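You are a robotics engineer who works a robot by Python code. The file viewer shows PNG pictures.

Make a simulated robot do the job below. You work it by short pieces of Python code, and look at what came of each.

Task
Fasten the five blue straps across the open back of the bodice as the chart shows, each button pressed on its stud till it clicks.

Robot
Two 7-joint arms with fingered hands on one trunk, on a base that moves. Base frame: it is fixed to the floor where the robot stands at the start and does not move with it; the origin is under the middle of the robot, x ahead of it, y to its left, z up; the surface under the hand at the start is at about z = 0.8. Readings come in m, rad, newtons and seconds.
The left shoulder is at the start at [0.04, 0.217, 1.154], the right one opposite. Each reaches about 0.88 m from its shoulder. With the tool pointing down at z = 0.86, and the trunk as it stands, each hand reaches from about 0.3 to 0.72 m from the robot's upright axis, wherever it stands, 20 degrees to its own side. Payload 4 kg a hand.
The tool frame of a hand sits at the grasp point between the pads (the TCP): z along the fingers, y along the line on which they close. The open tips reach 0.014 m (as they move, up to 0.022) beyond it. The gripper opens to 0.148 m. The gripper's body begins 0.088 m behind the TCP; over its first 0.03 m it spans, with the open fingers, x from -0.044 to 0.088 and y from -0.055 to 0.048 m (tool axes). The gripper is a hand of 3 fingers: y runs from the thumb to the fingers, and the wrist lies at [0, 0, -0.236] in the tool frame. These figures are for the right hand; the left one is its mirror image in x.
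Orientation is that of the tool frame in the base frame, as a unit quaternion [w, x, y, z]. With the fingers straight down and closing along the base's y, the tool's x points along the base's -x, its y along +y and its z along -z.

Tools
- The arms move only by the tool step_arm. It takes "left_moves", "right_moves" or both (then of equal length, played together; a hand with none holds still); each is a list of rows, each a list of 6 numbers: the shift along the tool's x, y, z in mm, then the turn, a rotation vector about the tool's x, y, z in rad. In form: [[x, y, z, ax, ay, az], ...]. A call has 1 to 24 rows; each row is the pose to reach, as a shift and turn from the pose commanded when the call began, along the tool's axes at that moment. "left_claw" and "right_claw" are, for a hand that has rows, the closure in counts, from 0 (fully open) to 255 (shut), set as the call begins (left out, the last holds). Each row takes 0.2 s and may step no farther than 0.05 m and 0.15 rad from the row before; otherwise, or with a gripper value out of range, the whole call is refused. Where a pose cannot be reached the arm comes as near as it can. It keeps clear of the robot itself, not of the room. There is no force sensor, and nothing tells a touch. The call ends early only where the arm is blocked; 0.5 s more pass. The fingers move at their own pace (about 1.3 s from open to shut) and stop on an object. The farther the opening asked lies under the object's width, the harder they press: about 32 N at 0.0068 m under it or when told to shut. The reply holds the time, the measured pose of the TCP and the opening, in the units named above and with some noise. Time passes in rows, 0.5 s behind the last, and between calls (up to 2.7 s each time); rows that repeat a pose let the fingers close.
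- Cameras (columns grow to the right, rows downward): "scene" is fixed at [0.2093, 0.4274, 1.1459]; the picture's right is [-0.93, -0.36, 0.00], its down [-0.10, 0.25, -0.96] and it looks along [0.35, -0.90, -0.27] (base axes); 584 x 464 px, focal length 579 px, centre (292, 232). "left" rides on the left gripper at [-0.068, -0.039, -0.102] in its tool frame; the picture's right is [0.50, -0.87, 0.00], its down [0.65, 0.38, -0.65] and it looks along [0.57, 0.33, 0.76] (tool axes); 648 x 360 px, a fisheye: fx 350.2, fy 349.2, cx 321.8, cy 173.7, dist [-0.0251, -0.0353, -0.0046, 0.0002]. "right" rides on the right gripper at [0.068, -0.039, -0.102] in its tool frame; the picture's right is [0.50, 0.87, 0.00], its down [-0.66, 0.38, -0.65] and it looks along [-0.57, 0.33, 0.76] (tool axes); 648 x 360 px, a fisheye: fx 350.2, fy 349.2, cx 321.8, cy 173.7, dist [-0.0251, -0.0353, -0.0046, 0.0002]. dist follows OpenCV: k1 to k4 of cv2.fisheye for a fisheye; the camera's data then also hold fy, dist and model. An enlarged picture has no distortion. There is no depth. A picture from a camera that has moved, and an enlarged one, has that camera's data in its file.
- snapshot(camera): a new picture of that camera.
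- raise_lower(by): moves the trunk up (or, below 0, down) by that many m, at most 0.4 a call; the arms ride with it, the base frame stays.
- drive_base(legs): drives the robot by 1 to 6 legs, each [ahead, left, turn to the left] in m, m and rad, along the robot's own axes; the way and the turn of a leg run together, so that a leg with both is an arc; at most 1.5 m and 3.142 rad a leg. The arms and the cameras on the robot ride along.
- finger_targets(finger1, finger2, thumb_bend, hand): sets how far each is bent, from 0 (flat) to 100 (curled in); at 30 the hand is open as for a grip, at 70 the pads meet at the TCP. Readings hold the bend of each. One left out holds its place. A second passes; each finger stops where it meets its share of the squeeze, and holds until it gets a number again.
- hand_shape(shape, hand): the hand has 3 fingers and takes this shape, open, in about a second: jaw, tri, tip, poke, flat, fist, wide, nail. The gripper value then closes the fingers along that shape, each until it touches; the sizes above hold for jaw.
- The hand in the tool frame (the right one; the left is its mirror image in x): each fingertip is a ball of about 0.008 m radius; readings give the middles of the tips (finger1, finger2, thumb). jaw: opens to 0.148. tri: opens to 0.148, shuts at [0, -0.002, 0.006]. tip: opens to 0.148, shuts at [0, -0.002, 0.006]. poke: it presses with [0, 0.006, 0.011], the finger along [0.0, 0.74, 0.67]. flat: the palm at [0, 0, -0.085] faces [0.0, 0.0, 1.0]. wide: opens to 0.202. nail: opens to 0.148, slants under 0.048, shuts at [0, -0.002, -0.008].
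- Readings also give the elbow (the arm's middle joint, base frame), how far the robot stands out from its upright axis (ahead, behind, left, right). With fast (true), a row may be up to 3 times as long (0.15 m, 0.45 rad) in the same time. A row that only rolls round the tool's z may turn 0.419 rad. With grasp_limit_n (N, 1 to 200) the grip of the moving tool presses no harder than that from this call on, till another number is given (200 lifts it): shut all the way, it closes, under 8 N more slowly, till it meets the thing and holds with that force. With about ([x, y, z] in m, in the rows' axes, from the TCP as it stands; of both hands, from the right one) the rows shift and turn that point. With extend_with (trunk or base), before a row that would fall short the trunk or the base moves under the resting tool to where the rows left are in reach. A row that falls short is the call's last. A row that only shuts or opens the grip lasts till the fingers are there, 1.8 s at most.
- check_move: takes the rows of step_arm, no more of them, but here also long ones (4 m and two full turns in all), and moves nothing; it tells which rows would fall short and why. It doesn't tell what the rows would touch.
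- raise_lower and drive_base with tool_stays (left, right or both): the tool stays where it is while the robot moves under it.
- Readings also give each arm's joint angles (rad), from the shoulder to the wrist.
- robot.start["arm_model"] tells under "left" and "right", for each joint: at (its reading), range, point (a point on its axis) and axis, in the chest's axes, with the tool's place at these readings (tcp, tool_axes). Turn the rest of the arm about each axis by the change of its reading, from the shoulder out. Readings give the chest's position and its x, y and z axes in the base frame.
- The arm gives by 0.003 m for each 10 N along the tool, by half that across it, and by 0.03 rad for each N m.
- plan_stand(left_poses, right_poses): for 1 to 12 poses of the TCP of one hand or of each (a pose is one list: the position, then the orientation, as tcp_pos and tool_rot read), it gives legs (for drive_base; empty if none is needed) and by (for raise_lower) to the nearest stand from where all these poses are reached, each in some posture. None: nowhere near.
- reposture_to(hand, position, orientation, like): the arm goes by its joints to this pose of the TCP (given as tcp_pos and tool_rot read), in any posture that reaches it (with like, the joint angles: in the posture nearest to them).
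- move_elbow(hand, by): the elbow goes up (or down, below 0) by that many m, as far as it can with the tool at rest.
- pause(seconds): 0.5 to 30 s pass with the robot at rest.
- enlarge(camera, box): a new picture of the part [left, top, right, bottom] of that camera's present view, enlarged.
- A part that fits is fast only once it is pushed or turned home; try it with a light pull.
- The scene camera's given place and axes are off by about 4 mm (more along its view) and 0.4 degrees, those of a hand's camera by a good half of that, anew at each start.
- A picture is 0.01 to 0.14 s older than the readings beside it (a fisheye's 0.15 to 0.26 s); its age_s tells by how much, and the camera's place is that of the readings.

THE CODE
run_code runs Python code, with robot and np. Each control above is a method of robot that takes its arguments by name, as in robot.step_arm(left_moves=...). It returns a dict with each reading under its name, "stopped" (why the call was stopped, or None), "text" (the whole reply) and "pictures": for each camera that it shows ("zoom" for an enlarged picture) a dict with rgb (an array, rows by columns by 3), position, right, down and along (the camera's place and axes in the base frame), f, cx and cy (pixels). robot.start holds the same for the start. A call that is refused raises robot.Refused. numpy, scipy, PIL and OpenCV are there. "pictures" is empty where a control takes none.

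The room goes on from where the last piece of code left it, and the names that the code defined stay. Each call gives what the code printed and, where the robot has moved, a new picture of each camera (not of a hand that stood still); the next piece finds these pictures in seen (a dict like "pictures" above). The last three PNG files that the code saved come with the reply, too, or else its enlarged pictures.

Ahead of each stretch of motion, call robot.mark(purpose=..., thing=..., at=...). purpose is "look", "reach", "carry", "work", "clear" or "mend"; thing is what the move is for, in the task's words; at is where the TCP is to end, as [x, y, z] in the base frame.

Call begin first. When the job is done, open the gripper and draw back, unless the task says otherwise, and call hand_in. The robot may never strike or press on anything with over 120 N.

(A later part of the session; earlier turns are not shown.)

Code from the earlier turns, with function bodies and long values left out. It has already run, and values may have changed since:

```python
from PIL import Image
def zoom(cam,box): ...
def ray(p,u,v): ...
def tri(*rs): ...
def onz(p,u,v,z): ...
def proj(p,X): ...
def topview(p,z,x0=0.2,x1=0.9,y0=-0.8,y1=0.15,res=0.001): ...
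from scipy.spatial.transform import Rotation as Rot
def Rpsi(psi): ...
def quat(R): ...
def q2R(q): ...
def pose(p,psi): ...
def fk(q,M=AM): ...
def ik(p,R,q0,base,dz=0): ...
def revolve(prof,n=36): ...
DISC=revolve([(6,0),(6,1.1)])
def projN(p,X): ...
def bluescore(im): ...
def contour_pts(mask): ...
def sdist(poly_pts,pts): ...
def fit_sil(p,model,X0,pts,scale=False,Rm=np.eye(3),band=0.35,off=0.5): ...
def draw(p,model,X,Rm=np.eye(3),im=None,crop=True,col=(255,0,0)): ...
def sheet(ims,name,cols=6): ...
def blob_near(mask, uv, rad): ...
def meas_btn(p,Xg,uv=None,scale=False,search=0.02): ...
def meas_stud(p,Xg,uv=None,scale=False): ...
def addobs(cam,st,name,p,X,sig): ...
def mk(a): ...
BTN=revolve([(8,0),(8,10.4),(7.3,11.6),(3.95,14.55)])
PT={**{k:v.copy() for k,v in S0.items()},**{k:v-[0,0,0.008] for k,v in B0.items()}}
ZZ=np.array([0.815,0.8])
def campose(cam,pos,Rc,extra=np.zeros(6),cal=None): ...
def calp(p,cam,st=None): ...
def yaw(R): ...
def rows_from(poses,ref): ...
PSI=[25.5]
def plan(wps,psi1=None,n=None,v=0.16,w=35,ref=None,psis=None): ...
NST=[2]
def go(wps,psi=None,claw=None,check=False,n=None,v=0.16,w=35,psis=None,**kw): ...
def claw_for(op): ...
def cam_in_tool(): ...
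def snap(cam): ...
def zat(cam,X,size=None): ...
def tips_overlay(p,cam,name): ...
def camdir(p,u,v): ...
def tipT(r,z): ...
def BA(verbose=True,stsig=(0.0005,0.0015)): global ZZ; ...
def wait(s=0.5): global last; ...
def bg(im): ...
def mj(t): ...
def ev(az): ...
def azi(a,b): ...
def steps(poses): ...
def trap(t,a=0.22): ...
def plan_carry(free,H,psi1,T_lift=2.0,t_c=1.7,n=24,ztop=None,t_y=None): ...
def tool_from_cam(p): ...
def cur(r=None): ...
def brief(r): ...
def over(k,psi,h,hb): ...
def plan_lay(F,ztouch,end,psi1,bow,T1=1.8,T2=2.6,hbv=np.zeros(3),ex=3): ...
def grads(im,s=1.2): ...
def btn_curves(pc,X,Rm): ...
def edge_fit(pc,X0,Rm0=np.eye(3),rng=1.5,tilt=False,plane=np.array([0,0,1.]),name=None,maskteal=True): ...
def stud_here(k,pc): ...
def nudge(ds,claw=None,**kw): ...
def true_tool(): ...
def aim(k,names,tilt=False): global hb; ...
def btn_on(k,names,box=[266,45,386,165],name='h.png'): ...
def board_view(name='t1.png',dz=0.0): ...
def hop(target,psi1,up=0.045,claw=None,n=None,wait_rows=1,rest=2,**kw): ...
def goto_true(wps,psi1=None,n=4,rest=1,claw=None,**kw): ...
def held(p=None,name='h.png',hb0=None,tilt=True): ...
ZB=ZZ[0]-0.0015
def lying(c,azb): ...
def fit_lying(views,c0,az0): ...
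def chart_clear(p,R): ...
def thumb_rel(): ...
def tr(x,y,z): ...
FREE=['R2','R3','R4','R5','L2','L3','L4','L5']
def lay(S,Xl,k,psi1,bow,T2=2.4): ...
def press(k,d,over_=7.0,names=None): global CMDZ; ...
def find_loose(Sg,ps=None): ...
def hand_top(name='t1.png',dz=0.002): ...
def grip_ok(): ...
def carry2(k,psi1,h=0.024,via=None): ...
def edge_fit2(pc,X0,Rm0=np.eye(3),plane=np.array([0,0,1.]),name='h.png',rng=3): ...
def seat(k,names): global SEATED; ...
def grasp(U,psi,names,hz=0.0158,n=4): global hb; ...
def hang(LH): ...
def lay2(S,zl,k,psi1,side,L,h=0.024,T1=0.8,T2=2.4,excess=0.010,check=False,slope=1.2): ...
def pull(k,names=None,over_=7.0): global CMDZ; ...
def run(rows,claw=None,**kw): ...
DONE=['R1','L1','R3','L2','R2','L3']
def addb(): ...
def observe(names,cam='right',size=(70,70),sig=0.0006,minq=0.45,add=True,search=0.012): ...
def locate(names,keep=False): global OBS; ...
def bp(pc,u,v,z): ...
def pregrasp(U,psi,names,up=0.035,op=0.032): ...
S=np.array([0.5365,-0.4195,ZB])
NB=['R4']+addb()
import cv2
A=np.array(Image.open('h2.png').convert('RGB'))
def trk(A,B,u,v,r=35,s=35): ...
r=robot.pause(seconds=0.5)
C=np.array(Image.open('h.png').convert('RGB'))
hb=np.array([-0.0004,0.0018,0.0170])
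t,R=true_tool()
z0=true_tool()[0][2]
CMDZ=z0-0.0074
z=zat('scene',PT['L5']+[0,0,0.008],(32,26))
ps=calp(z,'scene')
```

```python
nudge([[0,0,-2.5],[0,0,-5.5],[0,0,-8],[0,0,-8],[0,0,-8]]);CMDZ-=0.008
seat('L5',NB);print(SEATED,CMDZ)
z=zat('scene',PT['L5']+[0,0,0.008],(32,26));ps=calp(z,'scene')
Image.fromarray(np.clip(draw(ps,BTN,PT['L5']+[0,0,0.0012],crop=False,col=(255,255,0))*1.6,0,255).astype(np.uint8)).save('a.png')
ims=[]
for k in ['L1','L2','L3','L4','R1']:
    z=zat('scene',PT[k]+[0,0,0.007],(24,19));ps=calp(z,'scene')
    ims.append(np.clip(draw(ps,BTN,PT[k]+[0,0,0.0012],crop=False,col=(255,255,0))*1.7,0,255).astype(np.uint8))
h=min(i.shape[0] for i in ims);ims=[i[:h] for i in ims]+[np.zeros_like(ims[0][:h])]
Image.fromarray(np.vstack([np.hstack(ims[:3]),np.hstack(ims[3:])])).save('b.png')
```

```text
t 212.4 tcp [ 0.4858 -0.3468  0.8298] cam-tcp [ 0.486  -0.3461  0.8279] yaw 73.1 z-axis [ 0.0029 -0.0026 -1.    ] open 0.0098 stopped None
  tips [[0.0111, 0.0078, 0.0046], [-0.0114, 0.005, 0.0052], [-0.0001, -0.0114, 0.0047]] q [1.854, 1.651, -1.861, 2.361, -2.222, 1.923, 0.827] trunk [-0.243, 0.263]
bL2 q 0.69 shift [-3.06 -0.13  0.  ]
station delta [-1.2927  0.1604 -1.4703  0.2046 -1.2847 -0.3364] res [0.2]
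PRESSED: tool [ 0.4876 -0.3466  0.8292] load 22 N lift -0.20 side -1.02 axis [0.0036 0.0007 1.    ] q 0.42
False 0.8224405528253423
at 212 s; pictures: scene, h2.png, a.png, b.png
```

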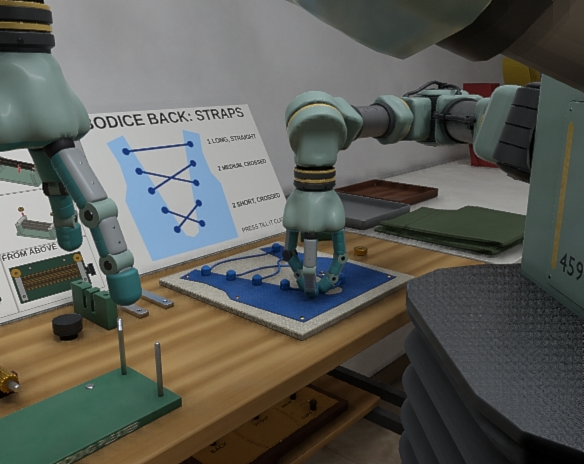

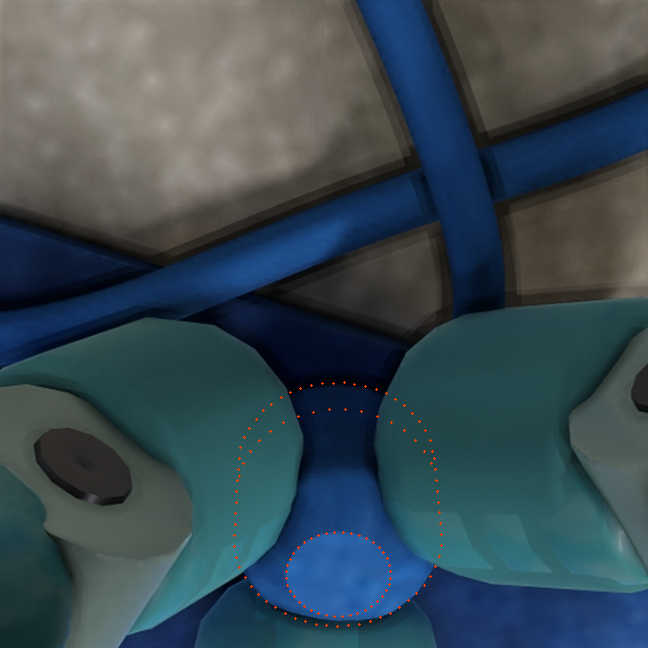

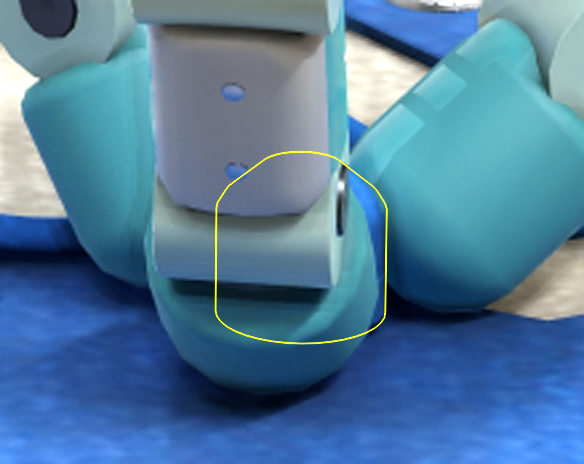

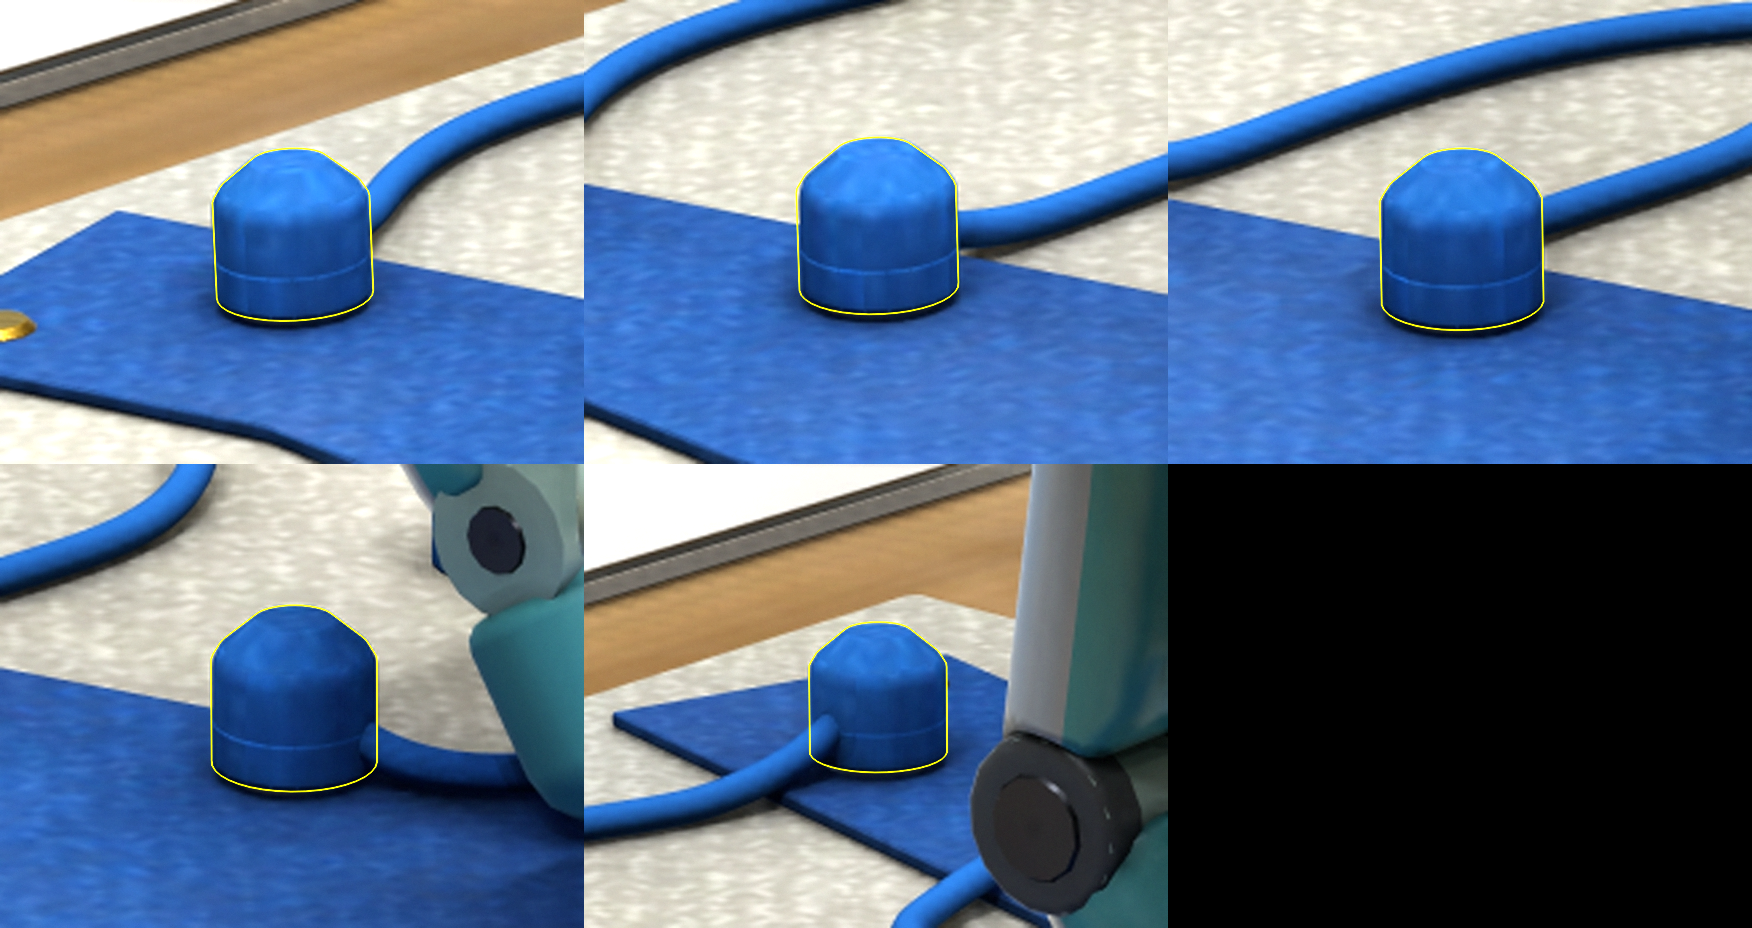

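```python
A=np.array(Image.open('h2.png').convert('RGB'))
e=10.6
nudge([[0,0,4.5],[0,0,7.6],[0,0,9.4],[0,0,e],[0,0,e],[0,0,e],[0,0,e]],claw=255,grasp_limit_n=4);CMDZ+=e*1e-3
btn_on('L5',NB)
C=np.array(Image.open('h.png').convert('RGB'))
for n,(u,v) in dict(edge_cord=(170,260),tri=(340,285),tex1=(100,90),tex3=(560,250),top=(335,575)).items(): print(n,(u,v),trk(A,C,u,v,s=45))
z=zat('scene',PT['L5']+[0,0,0.008],(32,26));ps=calp(z,'scene')
Image.fromarray(np.clip(draw(ps,BTN,PT['L5']+[0,0,0.0012],crop=False,col=(255,255,0))*1.6,0,255).astype(np.uint8)).save('a.png')
```

```text
t 214.2 tcp [ 0.4862 -0.3471  0.8329] cam-tcp [ 0.4861 -0.3461  0.834 ] yaw 73.2 z-axis [ 0.0048  0.0012 -1.    ] open 0.0089 stopped None
  tips [[0.0118, 0.0066, 0.0062], [-0.0122, 0.0062, 0.0062], [0.0005, -0.0114, 0.0057]] q [1.857, 1.655, -1.843, 2.365, -2.217, 1.941, 0.82] trunk [-0.243, 0.263]
bL2 q 0.75 shift [-0.01  0.87  0.  ]
bL3 q 0.68 shift [0.   0.83 0.  ]
bL4 q 0.70 shift [-0.21  0.82  0.  ]
station delta [-0.0687 -0.6483 -0.1868  0.3789 -0.3111  0.3786] res [0.2 0.3 0.2]
true tool [ 0.4864 -0.3468  0.8337] cmd z 0.8330 | off if seated (mm) [-0.8985  2.1508] = lift of 3.23 mm q 0.47
edge_cord (170, 260) (np.int64(2), np.int64(-31), 0.99)
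tri (340, 285) (np.int64(-6), np.int64(-31), 0.97)
tex1 (100, 90) (np.int64(4), np.int64(-29), 0.98)
tex3 (560, 250) (np.int64(45), np.int64(-45), 0.82)
top (335, 575) (np.int64(3), np.int64(-12), 0.92)
at 214 s; pictures: scene, right, h.png, a.png
```

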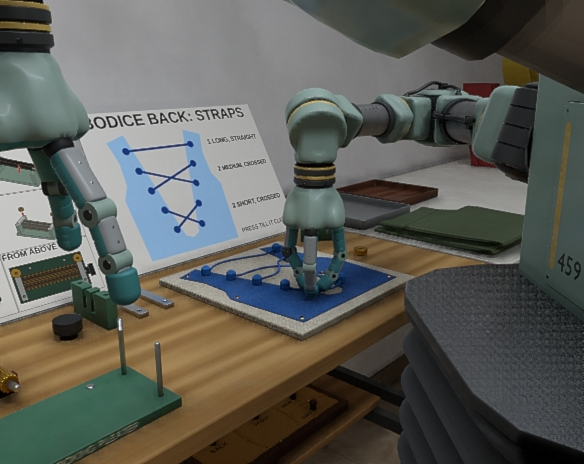

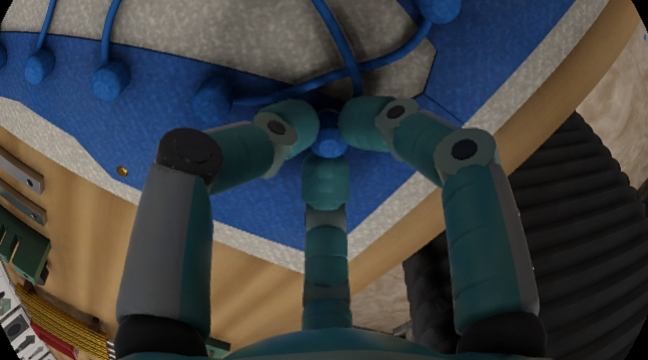

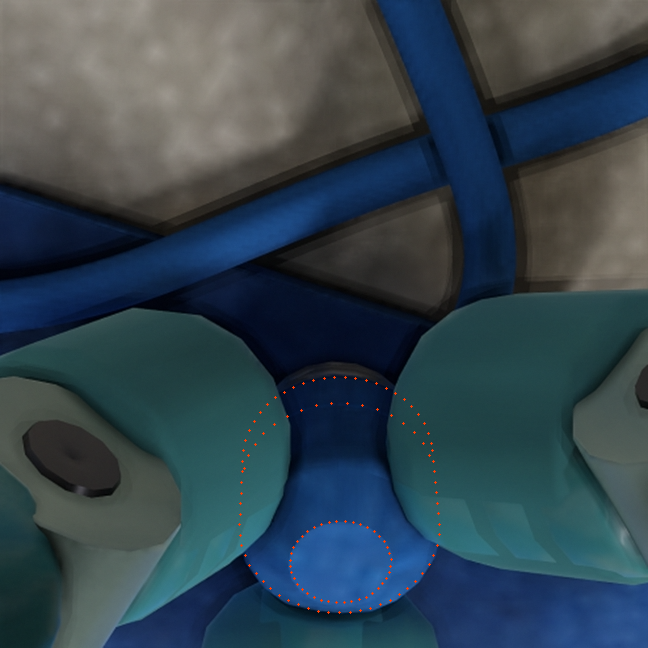

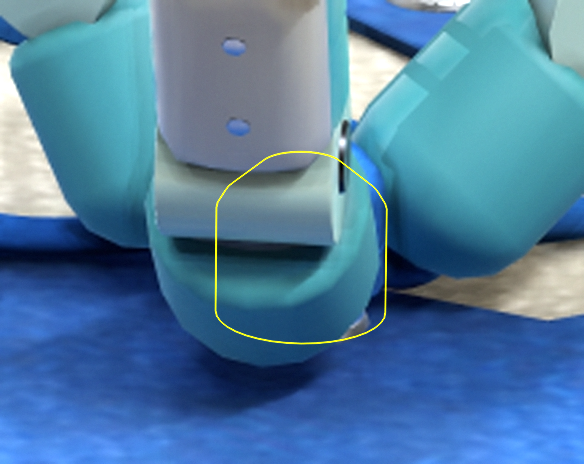

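```python
p=zoom('right',[226,0,446,220]);pc=calp(p,'right',NST[0]);K=PT['L5']
s=0.0001;x0,x1,y0,y1=K[0]-0.035,K[0]+0.035,K[1]-0.045,K[1]+0.025
nu,nv=int((y1-y0)/s),int((x1-x0)/s);uu,vv=np.meshgrid(np.arange(nu),np.arange(nv))
P=np.stack([x1-vv*s,y1-uu*s,np.full(uu.shape,ZZ[0]+0.002)],-1).reshape(-1,3);uv=projN(pc,P).reshape(nv,nu,2).astype(np.float32)
im=cv2.remap(np.clip(pc['rgb']*1.5,0,255).astype(np.uint8),uv[...,0],uv[...,1],cv2.INTER_LINEAR)
f=lambda X:(int((y1-X[1])/s),int((x1-X[0])/s))
cv2.circle(im,f(K),80,(255,0,0),1)
for ps_,col in [(73,(255,255,0)),(55,(0,255,0)),(40,(255,0,255))]:
    c=K-Rpsi(ps_)@hb
    for a in (150,30,270):
        a=np.radians(a+ps_);cv2.circle(im,f(c+0.0145*np.array([np.cos(a),np.sin(a),0])),40,col,1)
Image.fromarray(im).save('a.png');Image.fromarray(p['rgb']).save('b.png')
z=zat('scene',PT['L5']+[0.015,-0.02,0.01],(80,64));Image.fromarray(np.clip(z['rgb']*1.5,0,255).astype(np.uint8)).save('c.png')
```

```text
at 214 s; pictures: a.png, b.png, c.png
```

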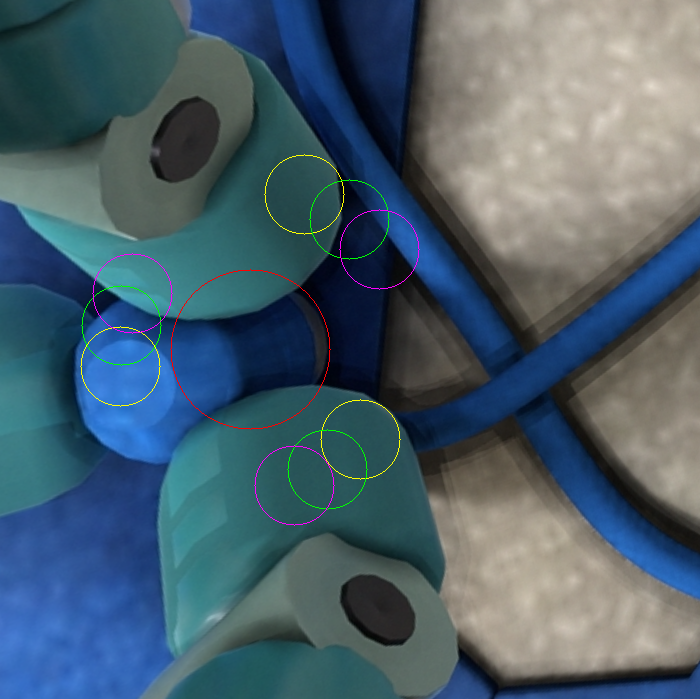

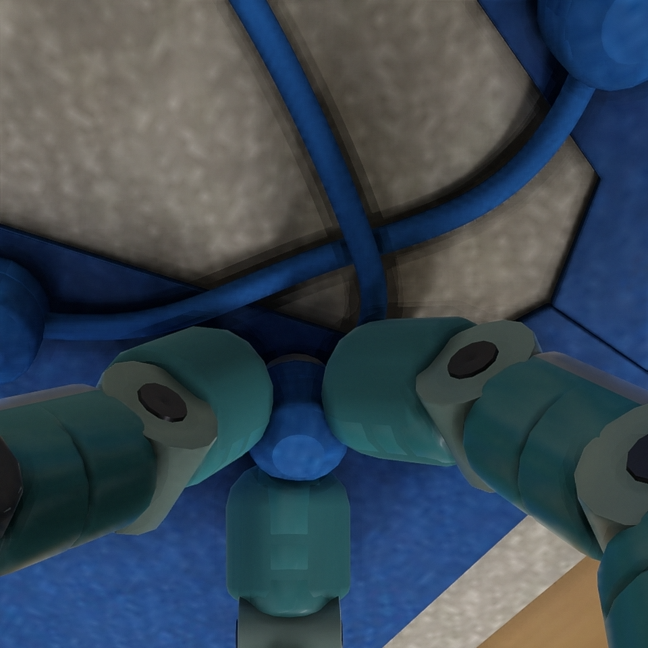

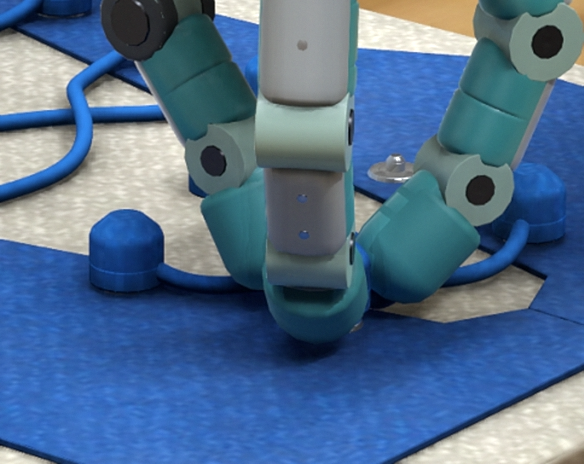

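```python
hb=np.array([-0.0006,0.0019,0.0170])
robot.mark(purpose='mend',thing='second short strap button on stud L5',at=list(over('L5',43,0.0012,hb)))
ref=true_tool();t,R=ref;B0=t+R@hb;B1=PT['L5']+[0,0,0.0115];poses=[ref]*3
for az_,ay in [(0.4,0),(0.8,0.1),(1,0.32),(1,0.56),(1,0.8),(1,0.95),(1,1),(1,1),(1,1)]:
    Ri=R@Rpsi(73).T@Rpsi(73-30*ay);Ri=Rot.from_rotvec(Rot.from_matrix(R@Rpsi(73).T).as_rotvec()*(1-ay)).as_matrix()@Rpsi(73-30*ay)
    b=B0+(B1-B0)*np.array([ay,ay,az_]);poses.append((b-Ri@hb,Ri))
print(steps(poses));run(rows_from(poses,ref),247,grasp_limit_n=200);PSI[0]=43
d=aim('L5',NB,tilt=True);grip_ok()
z=zat('scene',PT['L5']+[0,0,0.012],(40,32));ps=calp(z,'scene');t,R=true_tool()
im=draw(ps,BTN,t+R@hb,crop=False,col=(255,255,0));im=draw(ps,DISC,PT['L5'],im=im,crop=False)
Image.fromarray(np.clip(im*1.6,0,255).astype(np.uint8)).save('a.png')
```

```text
(np.float64(0.0026317540150784966), np.float64(0.12622677886390618))
t 217.5 tcp [ 0.4852 -0.3467  0.84  ] cam-tcp [ 0.4857 -0.3477  0.8397] yaw 42.9 z-axis [-0.001   0.0011 -1.    ] open 0.0082 stopped None
  tips [[0.0118, 0.0066, 0.0062], [-0.0111, 0.0062, 0.0059], [0.0007, -0.0105, 0.0062]] q [1.848, 1.656, -1.808, 2.367, -2.208, 1.969, 1.332] trunk [-0.243, 0.263]
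bL1 q 0.77 shift [-0.26 -0.16  0.  ]
bL2 q 0.66 shift [-0.36 -0.24  0.  ]
station delta [-0.0879  0.2327  0.0396 -0.1194  0.0234  0.0799] res [0.2 0.2]
held [ 0.012   2.0151 17.    ] axis [-0.0095 -0.0013  1.    ] q 0.34 | true tool [ 0.4859 -0.3475  0.8398] | stud here [ 0.4856 -0.346   0.8118] q 0.20 map [ 0.485  -0.3457  0.8118]
to stud (mm) [  0.5101   0.3603 -11.0319]
tip radii [13.5204 12.7142 10.5233] ok False
at 218 s; pictures: scene, right, h.png, a.png
```

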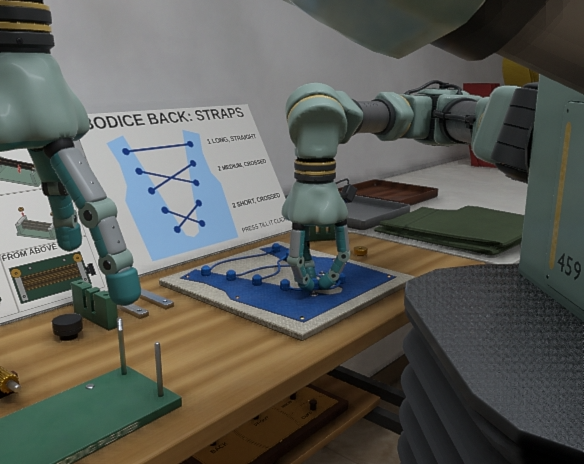

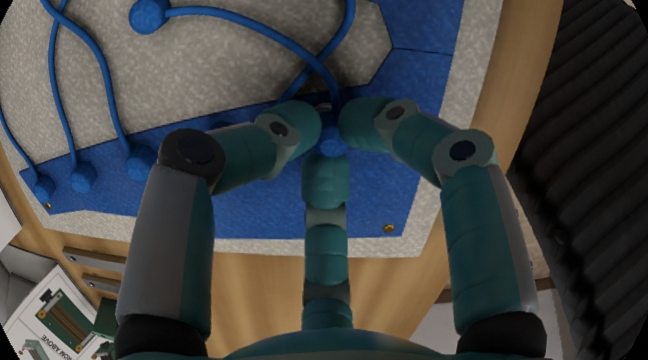

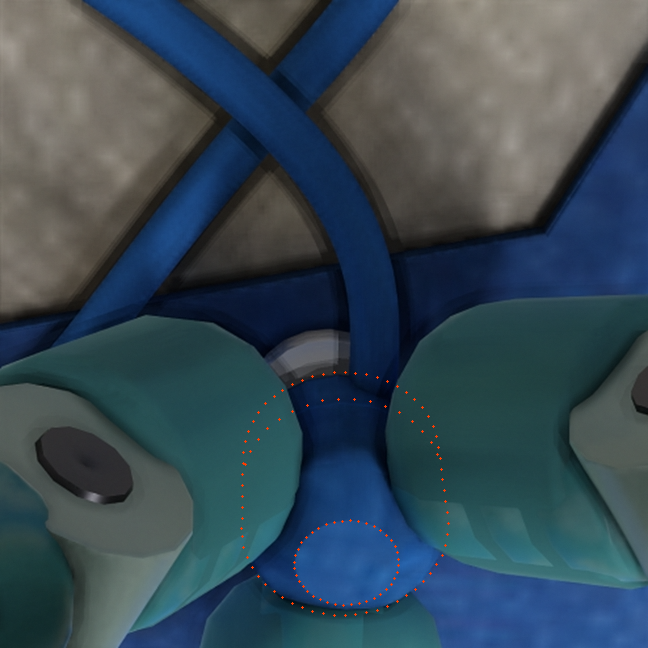

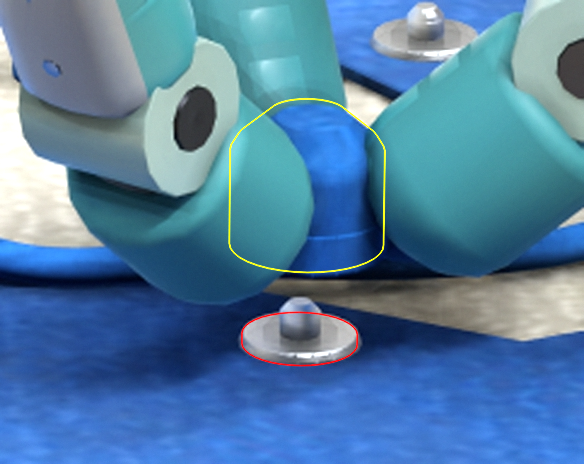

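```python
robot.mark(purpose='work',thing='second short strap button on stud L5',at=list(over('L5',43,0.0012,hb)))
Af=np.array(Image.open('h.png').convert('RGB'));zf=zat('scene',PT['L5']+[0,0,0.012],(40,32))
press('L5',np.array([0.6,0.3,-11.0]),over_=9.0,names=NB);print(SEATED,CMDZ)
A=np.array(Image.open('h2.png').convert('RGB'))
zp=zat('scene',PT['L5']+[0,0,0.012],(40,32));ps=calp(zp,'scene')
Image.fromarray(np.clip(draw(ps,BTN,PT['L5']+[0,0,0.0012],crop=False,col=(255,255,0))*1.6,0,255).astype(np.uint8)).save('a.png')
```

```text
t 219.7 tcp [ 0.4857 -0.3469  0.8289] cam-tcp [ 0.4865 -0.3471  0.83  ] yaw 42.9 z-axis [ 0.0035  0.0017 -1.    ] open 0.0096 stopped None
  tips [[0.0118, 0.0066, 0.0062], [-0.0094, 0.0054, 0.0052], [-0.0002, -0.0111, 0.0046]] q [1.819, 1.653, -1.831, 2.358, -2.213, 1.911, 1.358] trunk [-0.243, 0.263]
bL1 q 0.86 shift [2.7  1.23 0.  ]
bL2 q 0.78 shift [1.78 1.05 0.  ]
bL3 q 0.64 shift [1.45 1.1  0.  ]
station delta [ 0.1834 -0.9203  0.341   0.6914  0.4632  1.0219] res [0.4 0.3 0.1]
PRESSED: tool [ 0.4861 -0.3475  0.8291] load 27 N lift -0.45 side 0.25 axis [0.015  0.0057 0.9999] q 0.38
True 0.8209947492079623
at 220 s; pictures: scene, right, h2.png, a.png
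```

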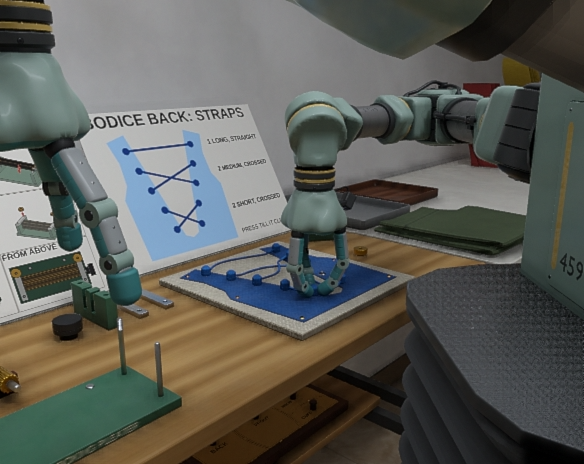

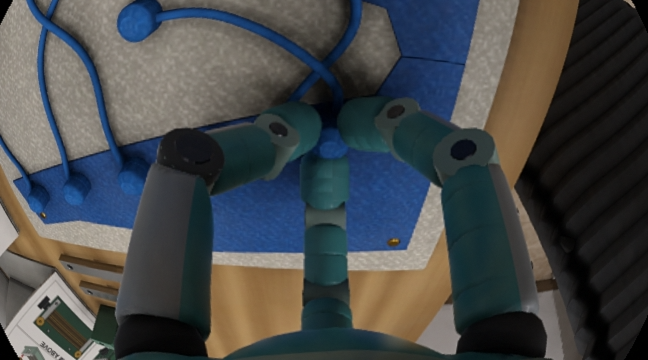

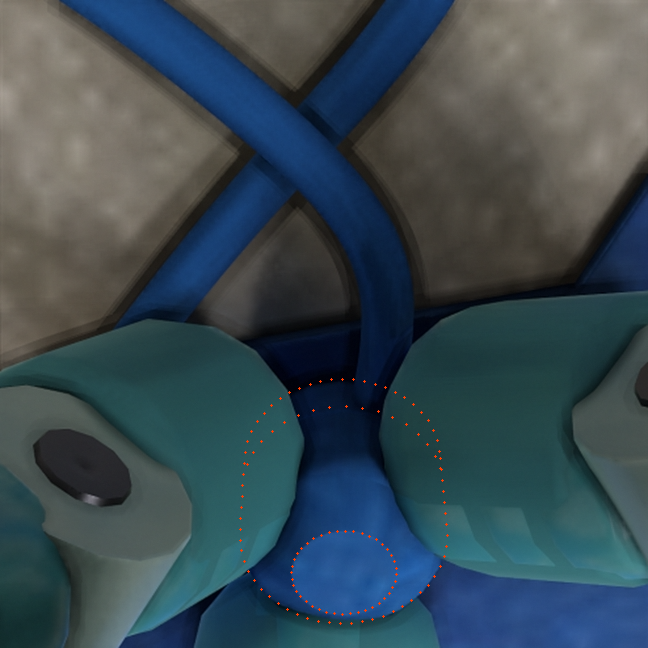

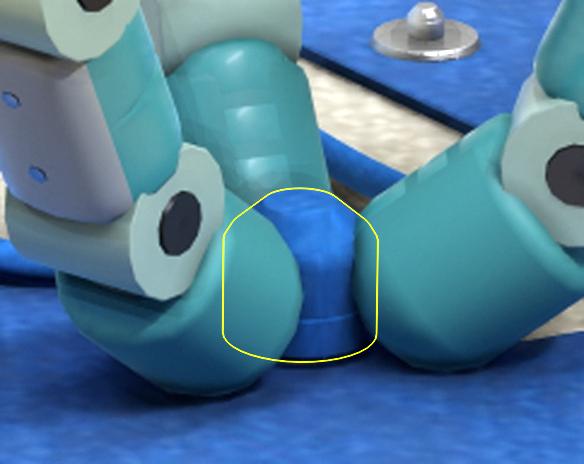

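```python
e=10.7
nudge([[0,0,5],[0,0,8.5],[0,0,9.8],[0,0,e],[0,0,e],[0,0,e]],claw=255,grasp_limit_n=4);CMDZ+=e*1e-3
btn_on('L5',NB)
zq=zat('scene',PT['L5']+[0,0,0.012],(40,32));ps=calp(zq,'scene')
Image.fromarray(np.clip(draw(ps,BTN,PT['L5']+[0,0,0.0012],crop=False,col=(255,255,0))*1.6,0,255).astype(np.uint8)).save('a.png')
for n,(u,v,r) in dict(joint=(180,222,35),seam=(328,325,20)).items(): print(n,trk(zp['rgb'],zq['rgb'],u,v,r=r,s=45))
```

```text
t 221.2 tcp [ 0.4862 -0.3476  0.8318] cam-tcp [ 0.4869 -0.3465  0.8311] yaw 43.0 z-axis [-0.0001  0.0011 -1.    ] open 0.0084 stopped None
  tips [[0.0114, 0.007, 0.0068], [-0.0113, 0.0064, 0.0062], [0.0002, -0.0123, 0.0061]] q [1.82, 1.653, -1.819, 2.363, -2.211, 1.929, 1.351] trunk [-0.243, 0.263]
bL1 q 0.84 shift [1.01 1.15 0.  ]
bL2 q 0.73 shift [0.49 1.01 0.  ]
station delta [-0.3435 -0.6849 -0.0372  0.5263 -0.0913  0.8035] res [0.3 0.2]
true tool [ 0.4871 -0.3472  0.8306] cmd z 0.8317 | off if seated (mm) [ 0.8576 -0.2664] = lift of -0.06 mm q 0.44
joint (np.int64(-1), np.int64(-22), 1.0)
seam (np.int64(3), np.int64(-1), 0.95)
at 221 s; pictures: scene, h.png, a.png
```

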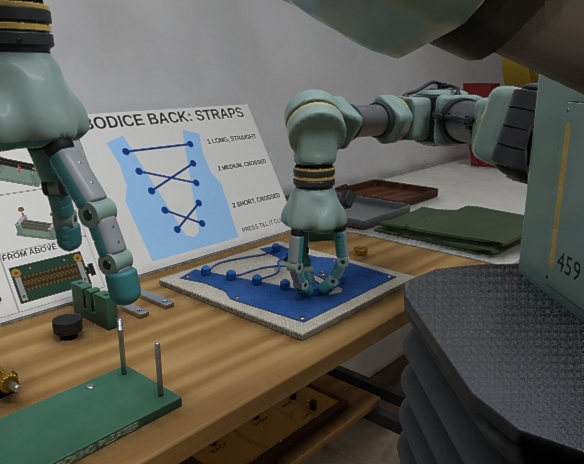

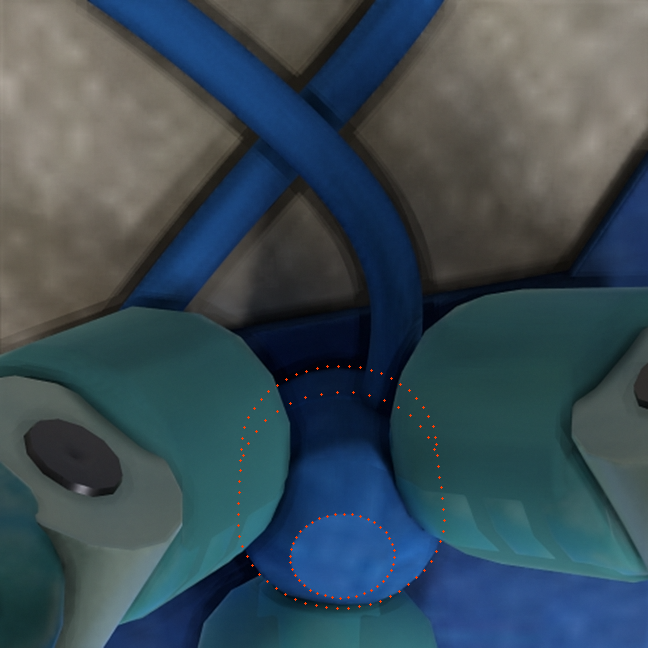

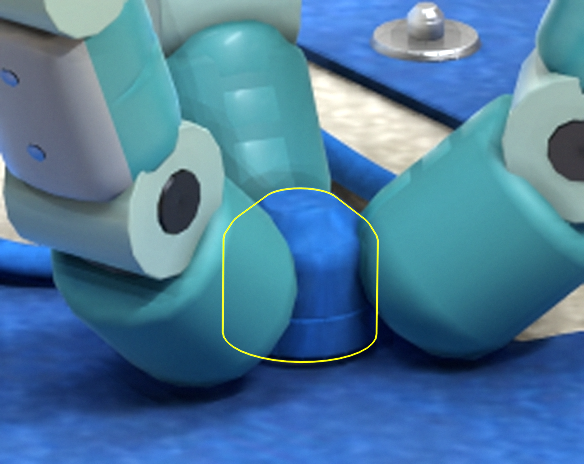

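```python
p=zat('right',S+[0,0,0.007],(90,90));pc=calp(p,'right',NST[0])
X,q,_=meas_btn(pc,S,search=0.014);o=pc['position'];U=o+(X-o)*(ZB-o[2])/(X[2]-o[2]);print(U,q)
Image.fromarray(draw(pc,BTN,U,crop=False)).save('a.png')
p=zoom('right',[60,0,420,200]);pc=calp(p,'right',NST[0])
Image.fromarray(topview(pc,ZB+0.003,0.45,0.60,-0.47,-0.33,0.00025)).save('b.png')
```

```text
[ 0.5371 -0.4179  0.8103] 0.8115839295510703
at 221 s; pictures: a.png, b.png
```

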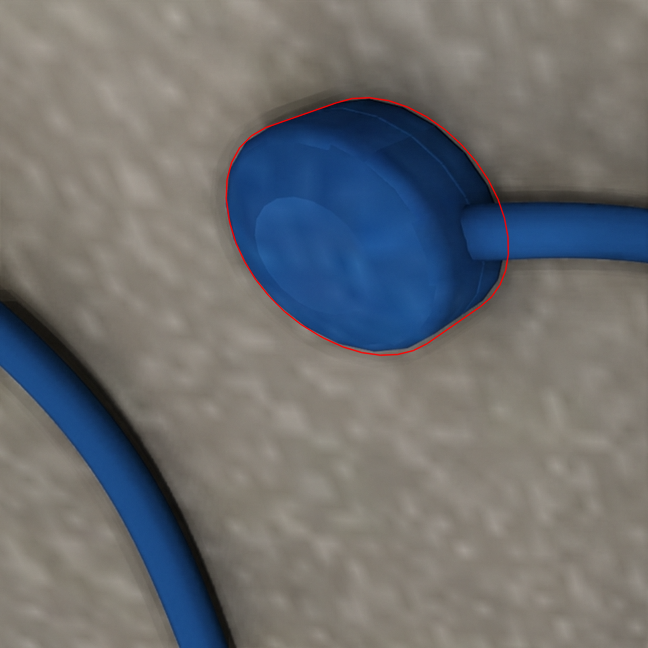

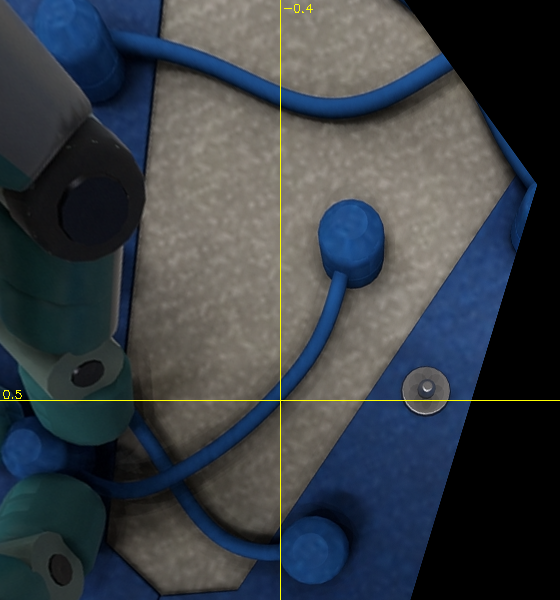

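```python
DONE.append('L5');FREE.remove('L5');NB=FREE+addb()
robot.mark(purpose='reach',thing='second button of the second short strap',at=list(U+[0,0,0.0158]))
U2=pregrasp(U,68,NB,up=0.03,op=0.030)
z=zat('scene',PT['L5']+[0,0,0.007],(24,19));ps=calp(z,'scene')
Image.fromarray(np.clip(draw(ps,BTN,PT['L5']+[0,0,0.0012],crop=False,col=(255,255,0))*1.6,0,255).astype(np.uint8)).save('a.png')
```

```text
steps (np.float64(0.02445288849508183), np.float64(0.0991910257338233)) 11
t 224.2 tcp [ 0.5365 -0.419   0.8568] cam-tcp [ 0.5367 -0.4192  0.8559] yaw 68.0 z-axis [-0.0055 -0.0002 -1.    ] open 0.0298 stopped None
  tips [[0.0199, 0.0124, 0.0056], [-0.0211, 0.011, 0.0057], [0.0001, -0.0233, 0.0063]] q [1.817, 1.716, -1.7, 2.08, -2.251, 2.082, 0.489] trunk [-0.243, 0.263]
R4 q 0.77 shift [-0.14 -0.16 -0.02]
bL1 q 0.72 shift [-0.35 -0.22  0.  ]
bL3 q 0.73 shift [-0.28 -0.42  0.  ]
bL5 q 0.79 shift [-0.06 -0.56  0.  ]
station delta [-0.2806  0.1138 -0.1838 -0.6561  0.2326  0.4538] res [0.2 0.2 0.2 0.3]
button [ 0.5369 -0.4185  0.8103] q 0.87 was [ 0.5371 -0.4179  0.8103] tool [ 0.5369 -0.4191  0.8562]
at 224 s; pictures: scene, right, b.png, a.png
```

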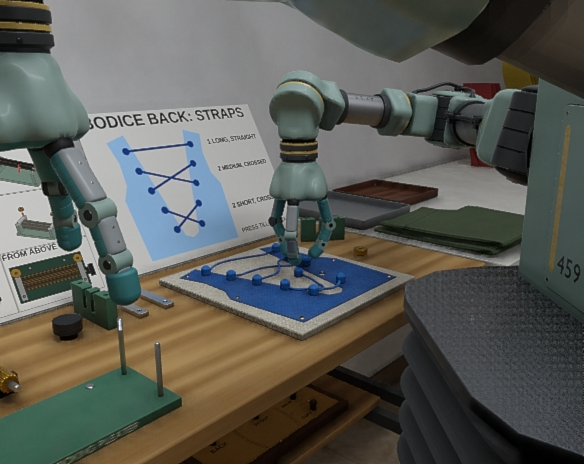

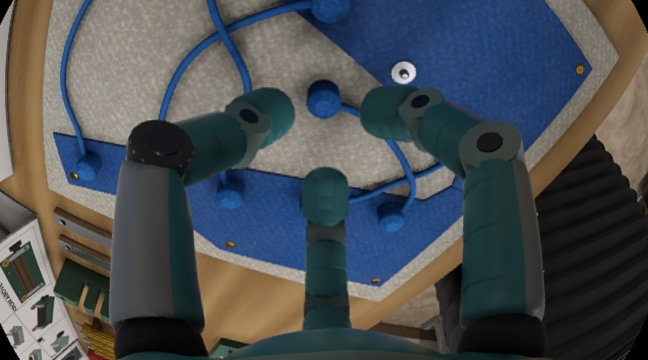

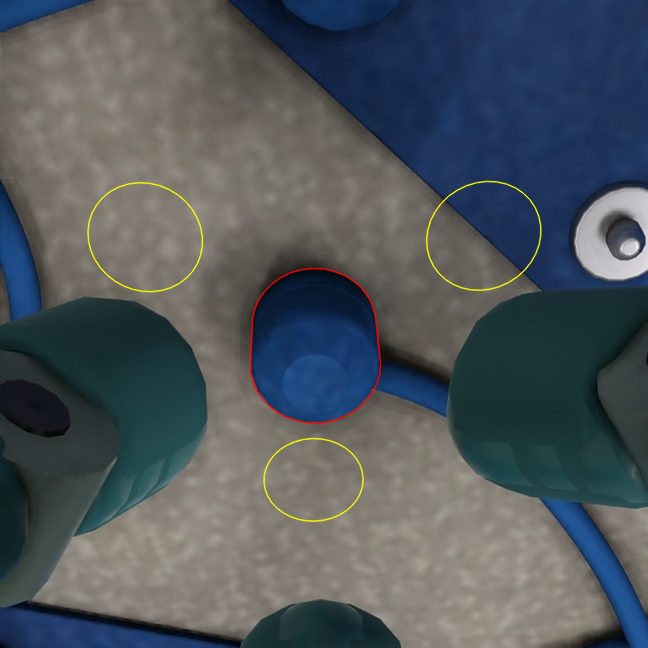

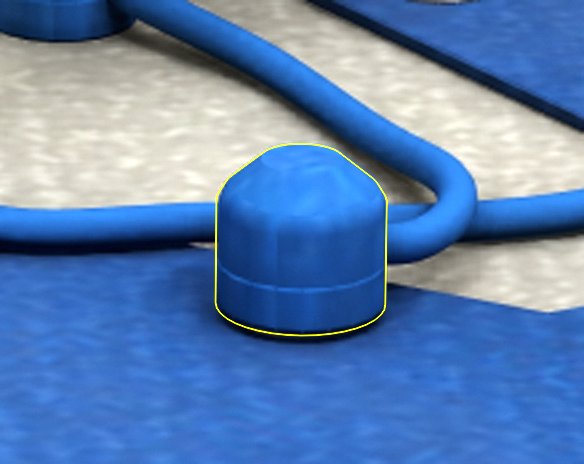

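```python
grasp(U2,68,NB,hz=0.0164);grip_ok()
```

```text
steps (np.float64(0.009375437250853876), np.float64(0.0019236433220921306))
t 225.5 tcp [ 0.537  -0.4179  0.827 ] cam-tcp [ 0.5364 -0.4199  0.8265] yaw 67.9 z-axis [ 0.0047 -0.0068 -1.    ] open 0.03 stopped None
  tips [[0.0202, 0.0111, 0.0065], [-0.0211, 0.011, 0.0057], [0.0001, -0.0233, 0.0063]] q [1.78, 1.723, -1.77, 2.093, -2.234, 1.941, 0.571] trunk [-0.243, 0.263]
t 227.0 tcp [ 0.5357 -0.4183  0.8265] cam-tcp [ 0.5363 -0.418   0.8255] yaw 68.0 z-axis [ 0.0042 -0.0044 -1.    ] open 0.0146 stopped None
  tips [[0.0111, 0.007, 0.0046], [-0.0098, 0.006, 0.0038], [0.0005, -0.0107, 0.0043]] q [1.78, 1.723, -1.772, 2.094, -2.232, 1.937, 0.574] trunk [-0.243, 0.263]
bL1 q 0.70 shift [-2.2  -0.76  0.  ]
bL5 q 0.74 shift [-0.37 -0.79  0.  ]
station delta [-0.6765  0.1917 -1.1202 -0.1658 -0.9584 -0.2175] res [0.2 0. ]
expected [ 0.0789  0.2672 16.2327]
held [-1.374   2.3985 16.2327] [-0.0121  0.0007  0.9999] q 0.44
tip radii [13.1229 11.4909 10.7117] ok False
at 227 s; pictures: scene, right, h.png, a.png
```

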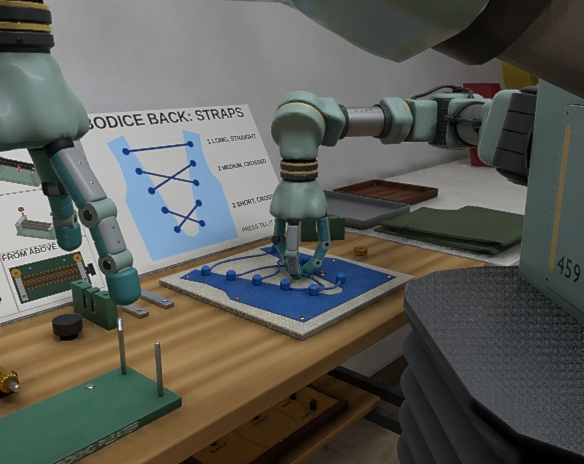

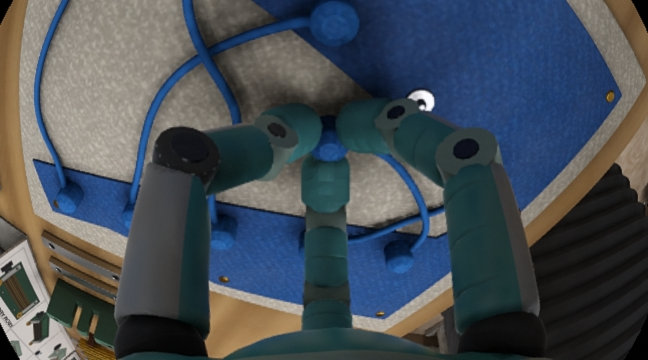

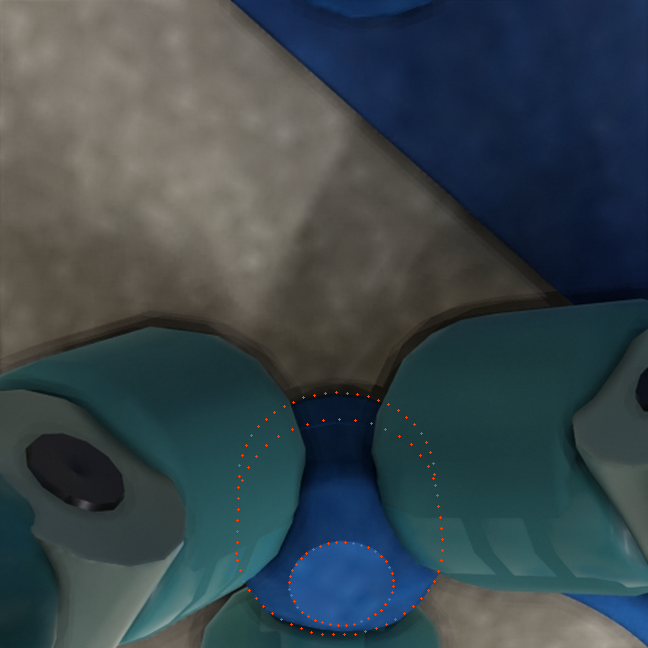

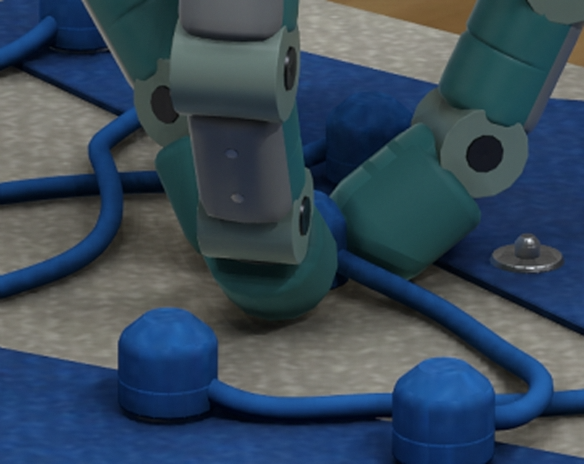

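```python
hb=np.array([-0.0007,0.0021,0.0152])
robot.mark(purpose='carry',thing='second button of the second short strap',at=list(over('R4',45,0.022,hb)))
carry2('R4',45,h=0.022)
d=aim('R4',NB,tilt=True)
z=zat('scene',PT['R4']+[0.0,0.02,0.014],(70,56));ps=calp(z,'scene');t,R=true_tool()
Image.fromarray(np.clip(draw(ps,BTN,t+R@hb,crop=False,col=(255,255,0))*1.5,0,255).astype(np.uint8)).save('a.png')
```

```text
(np.float64(0.010685572955867941), np.float64(0.08363035999139509))
t 229.1 tcp [ 0.5027 -0.4388  0.8511] cam-tcp [ 0.5019 -0.4376  0.8482] yaw 45.1 z-axis [-0.0006 -0.0026 -1.    ] open 0.0146 stopped None
  tips [[0.0111, 0.007, 0.0046], [-0.0098, 0.006, 0.0038], [0.0005, -0.0107, 0.0043]] q [1.864, 1.834, -1.731, 2.171, -2.299, 2.121, 0.841] trunk [-0.243, 0.263]
R4 q 0.76 shift [-0.68  0.33  0.09]
bR1 q 0.70 shift [-2.15  1.16  0.  ]
bR3 q 0.65 shift [-1.13  0.47  0.  ]
bR2 q 0.66 shift [-1.63  0.83  0.  ]
bL3 q 0.70 shift [-1.3  -0.35  0.  ]
bL5 q 0.73 shift [-0.48 -0.3   0.  ]
station delta [-0.6274  0.3955 -1.5642  1.3031 -0.7805 -1.2777] res [0.2 0.3 0.5 0.2 0.3 0.1]
held [-0.8226  2.2166 15.2   ] axis [ 0.002  -0.0211  0.9998] q 0.40 | true tool [ 0.5024 -0.4386  0.8495] | stud here [ 0.502  -0.4368  0.8118] q 0.82 map [ 0.5019 -0.4369  0.8118]
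to stud (mm) [  0.6107  -0.2808 -22.5544]
at 229 s; pictures: scene, right, h.png, a.png
```

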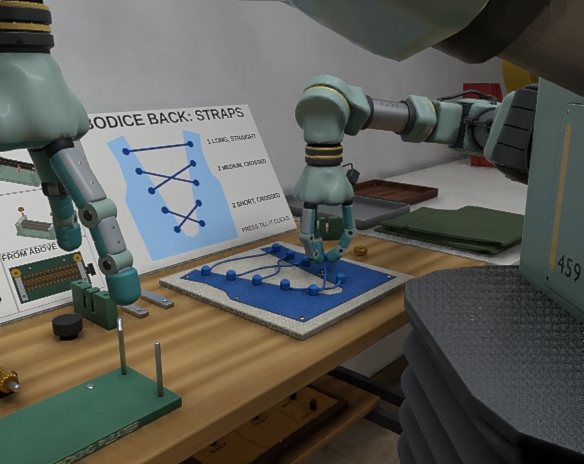

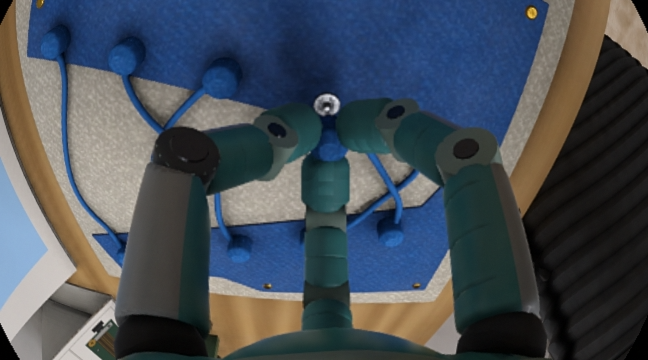

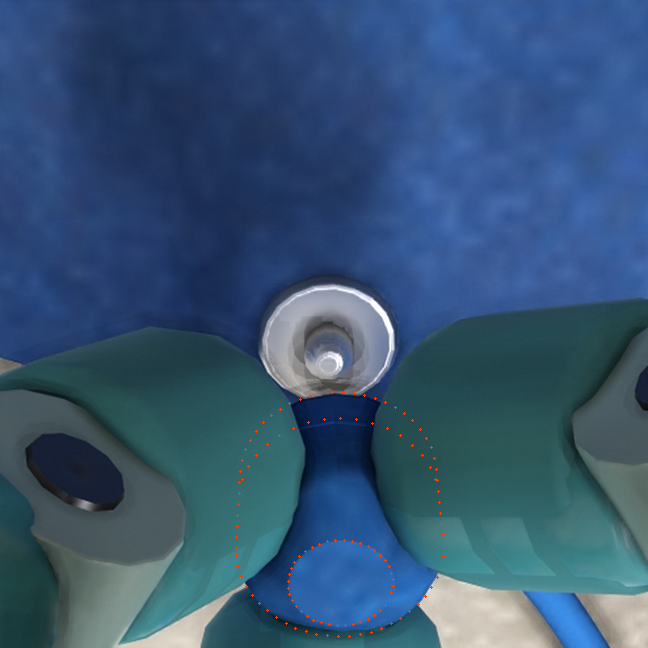

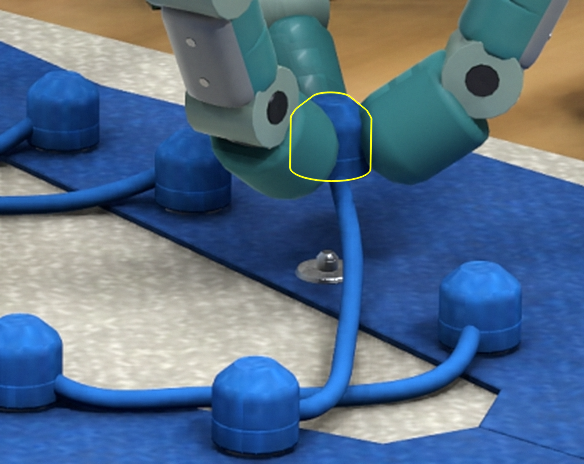

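```python
robot.mark(purpose='work',thing='second short strap button on stud R4',at=list(over('R4',45,0.0012,hb)))
NB=addb()
press('R4',d,over_=8.0,names=NB);print(SEATED,CMDZ)
zp=zat('scene',PT['R4']+[0,0,0.012],(40,32));ps=calp(zp,'scene')
Image.fromarray(np.clip(draw(ps,BTN,PT['R4']+[0,0,0.0012],crop=False,col=(255,255,0))*1.6,0,255).astype(np.uint8)).save('a.png')
```

```text
t 231.1 tcp [ 0.5021 -0.4394  0.8272] cam-tcp [ 0.5038 -0.4391  0.8272] yaw 45.0 z-axis [ 0.002  -0.0032 -1.    ] open 0.0146 stopped None
  tips [[0.011, 0.0062, 0.0038], [-0.0098, 0.006, 0.0038], [0.0005, -0.0107, 0.0043]] q [1.852, 1.838, -1.806, 2.164, -2.283, 2.007, 0.895] trunk [-0.243, 0.263]
bR1 q 0.83 shift [-0.14 -0.34  0.  ]
bR3 q 0.71 shift [ 0.73 -0.62  0.  ]
bR2 q 0.67 shift [ 0.29 -0.54  0.  ]
bL3 q 0.76 shift [ 0.81 -0.82  0.  ]
bL5 q 0.79 shift [ 1.   -0.38  0.  ]
station delta [ 1.1     0.5462 -0.2325  1.7246 -0.6296 -2.0988] res [0.5 0.5 0.2 0.2 0.4]
PRESSED: tool [ 0.5028 -0.4387  0.8276] load 25 N lift -0.46 side 0.12 axis [0.013  0.0243 0.9996] q 0.42
True 0.8201755188886289
at 231 s; pictures: scene, right, h2.png, a.png
```

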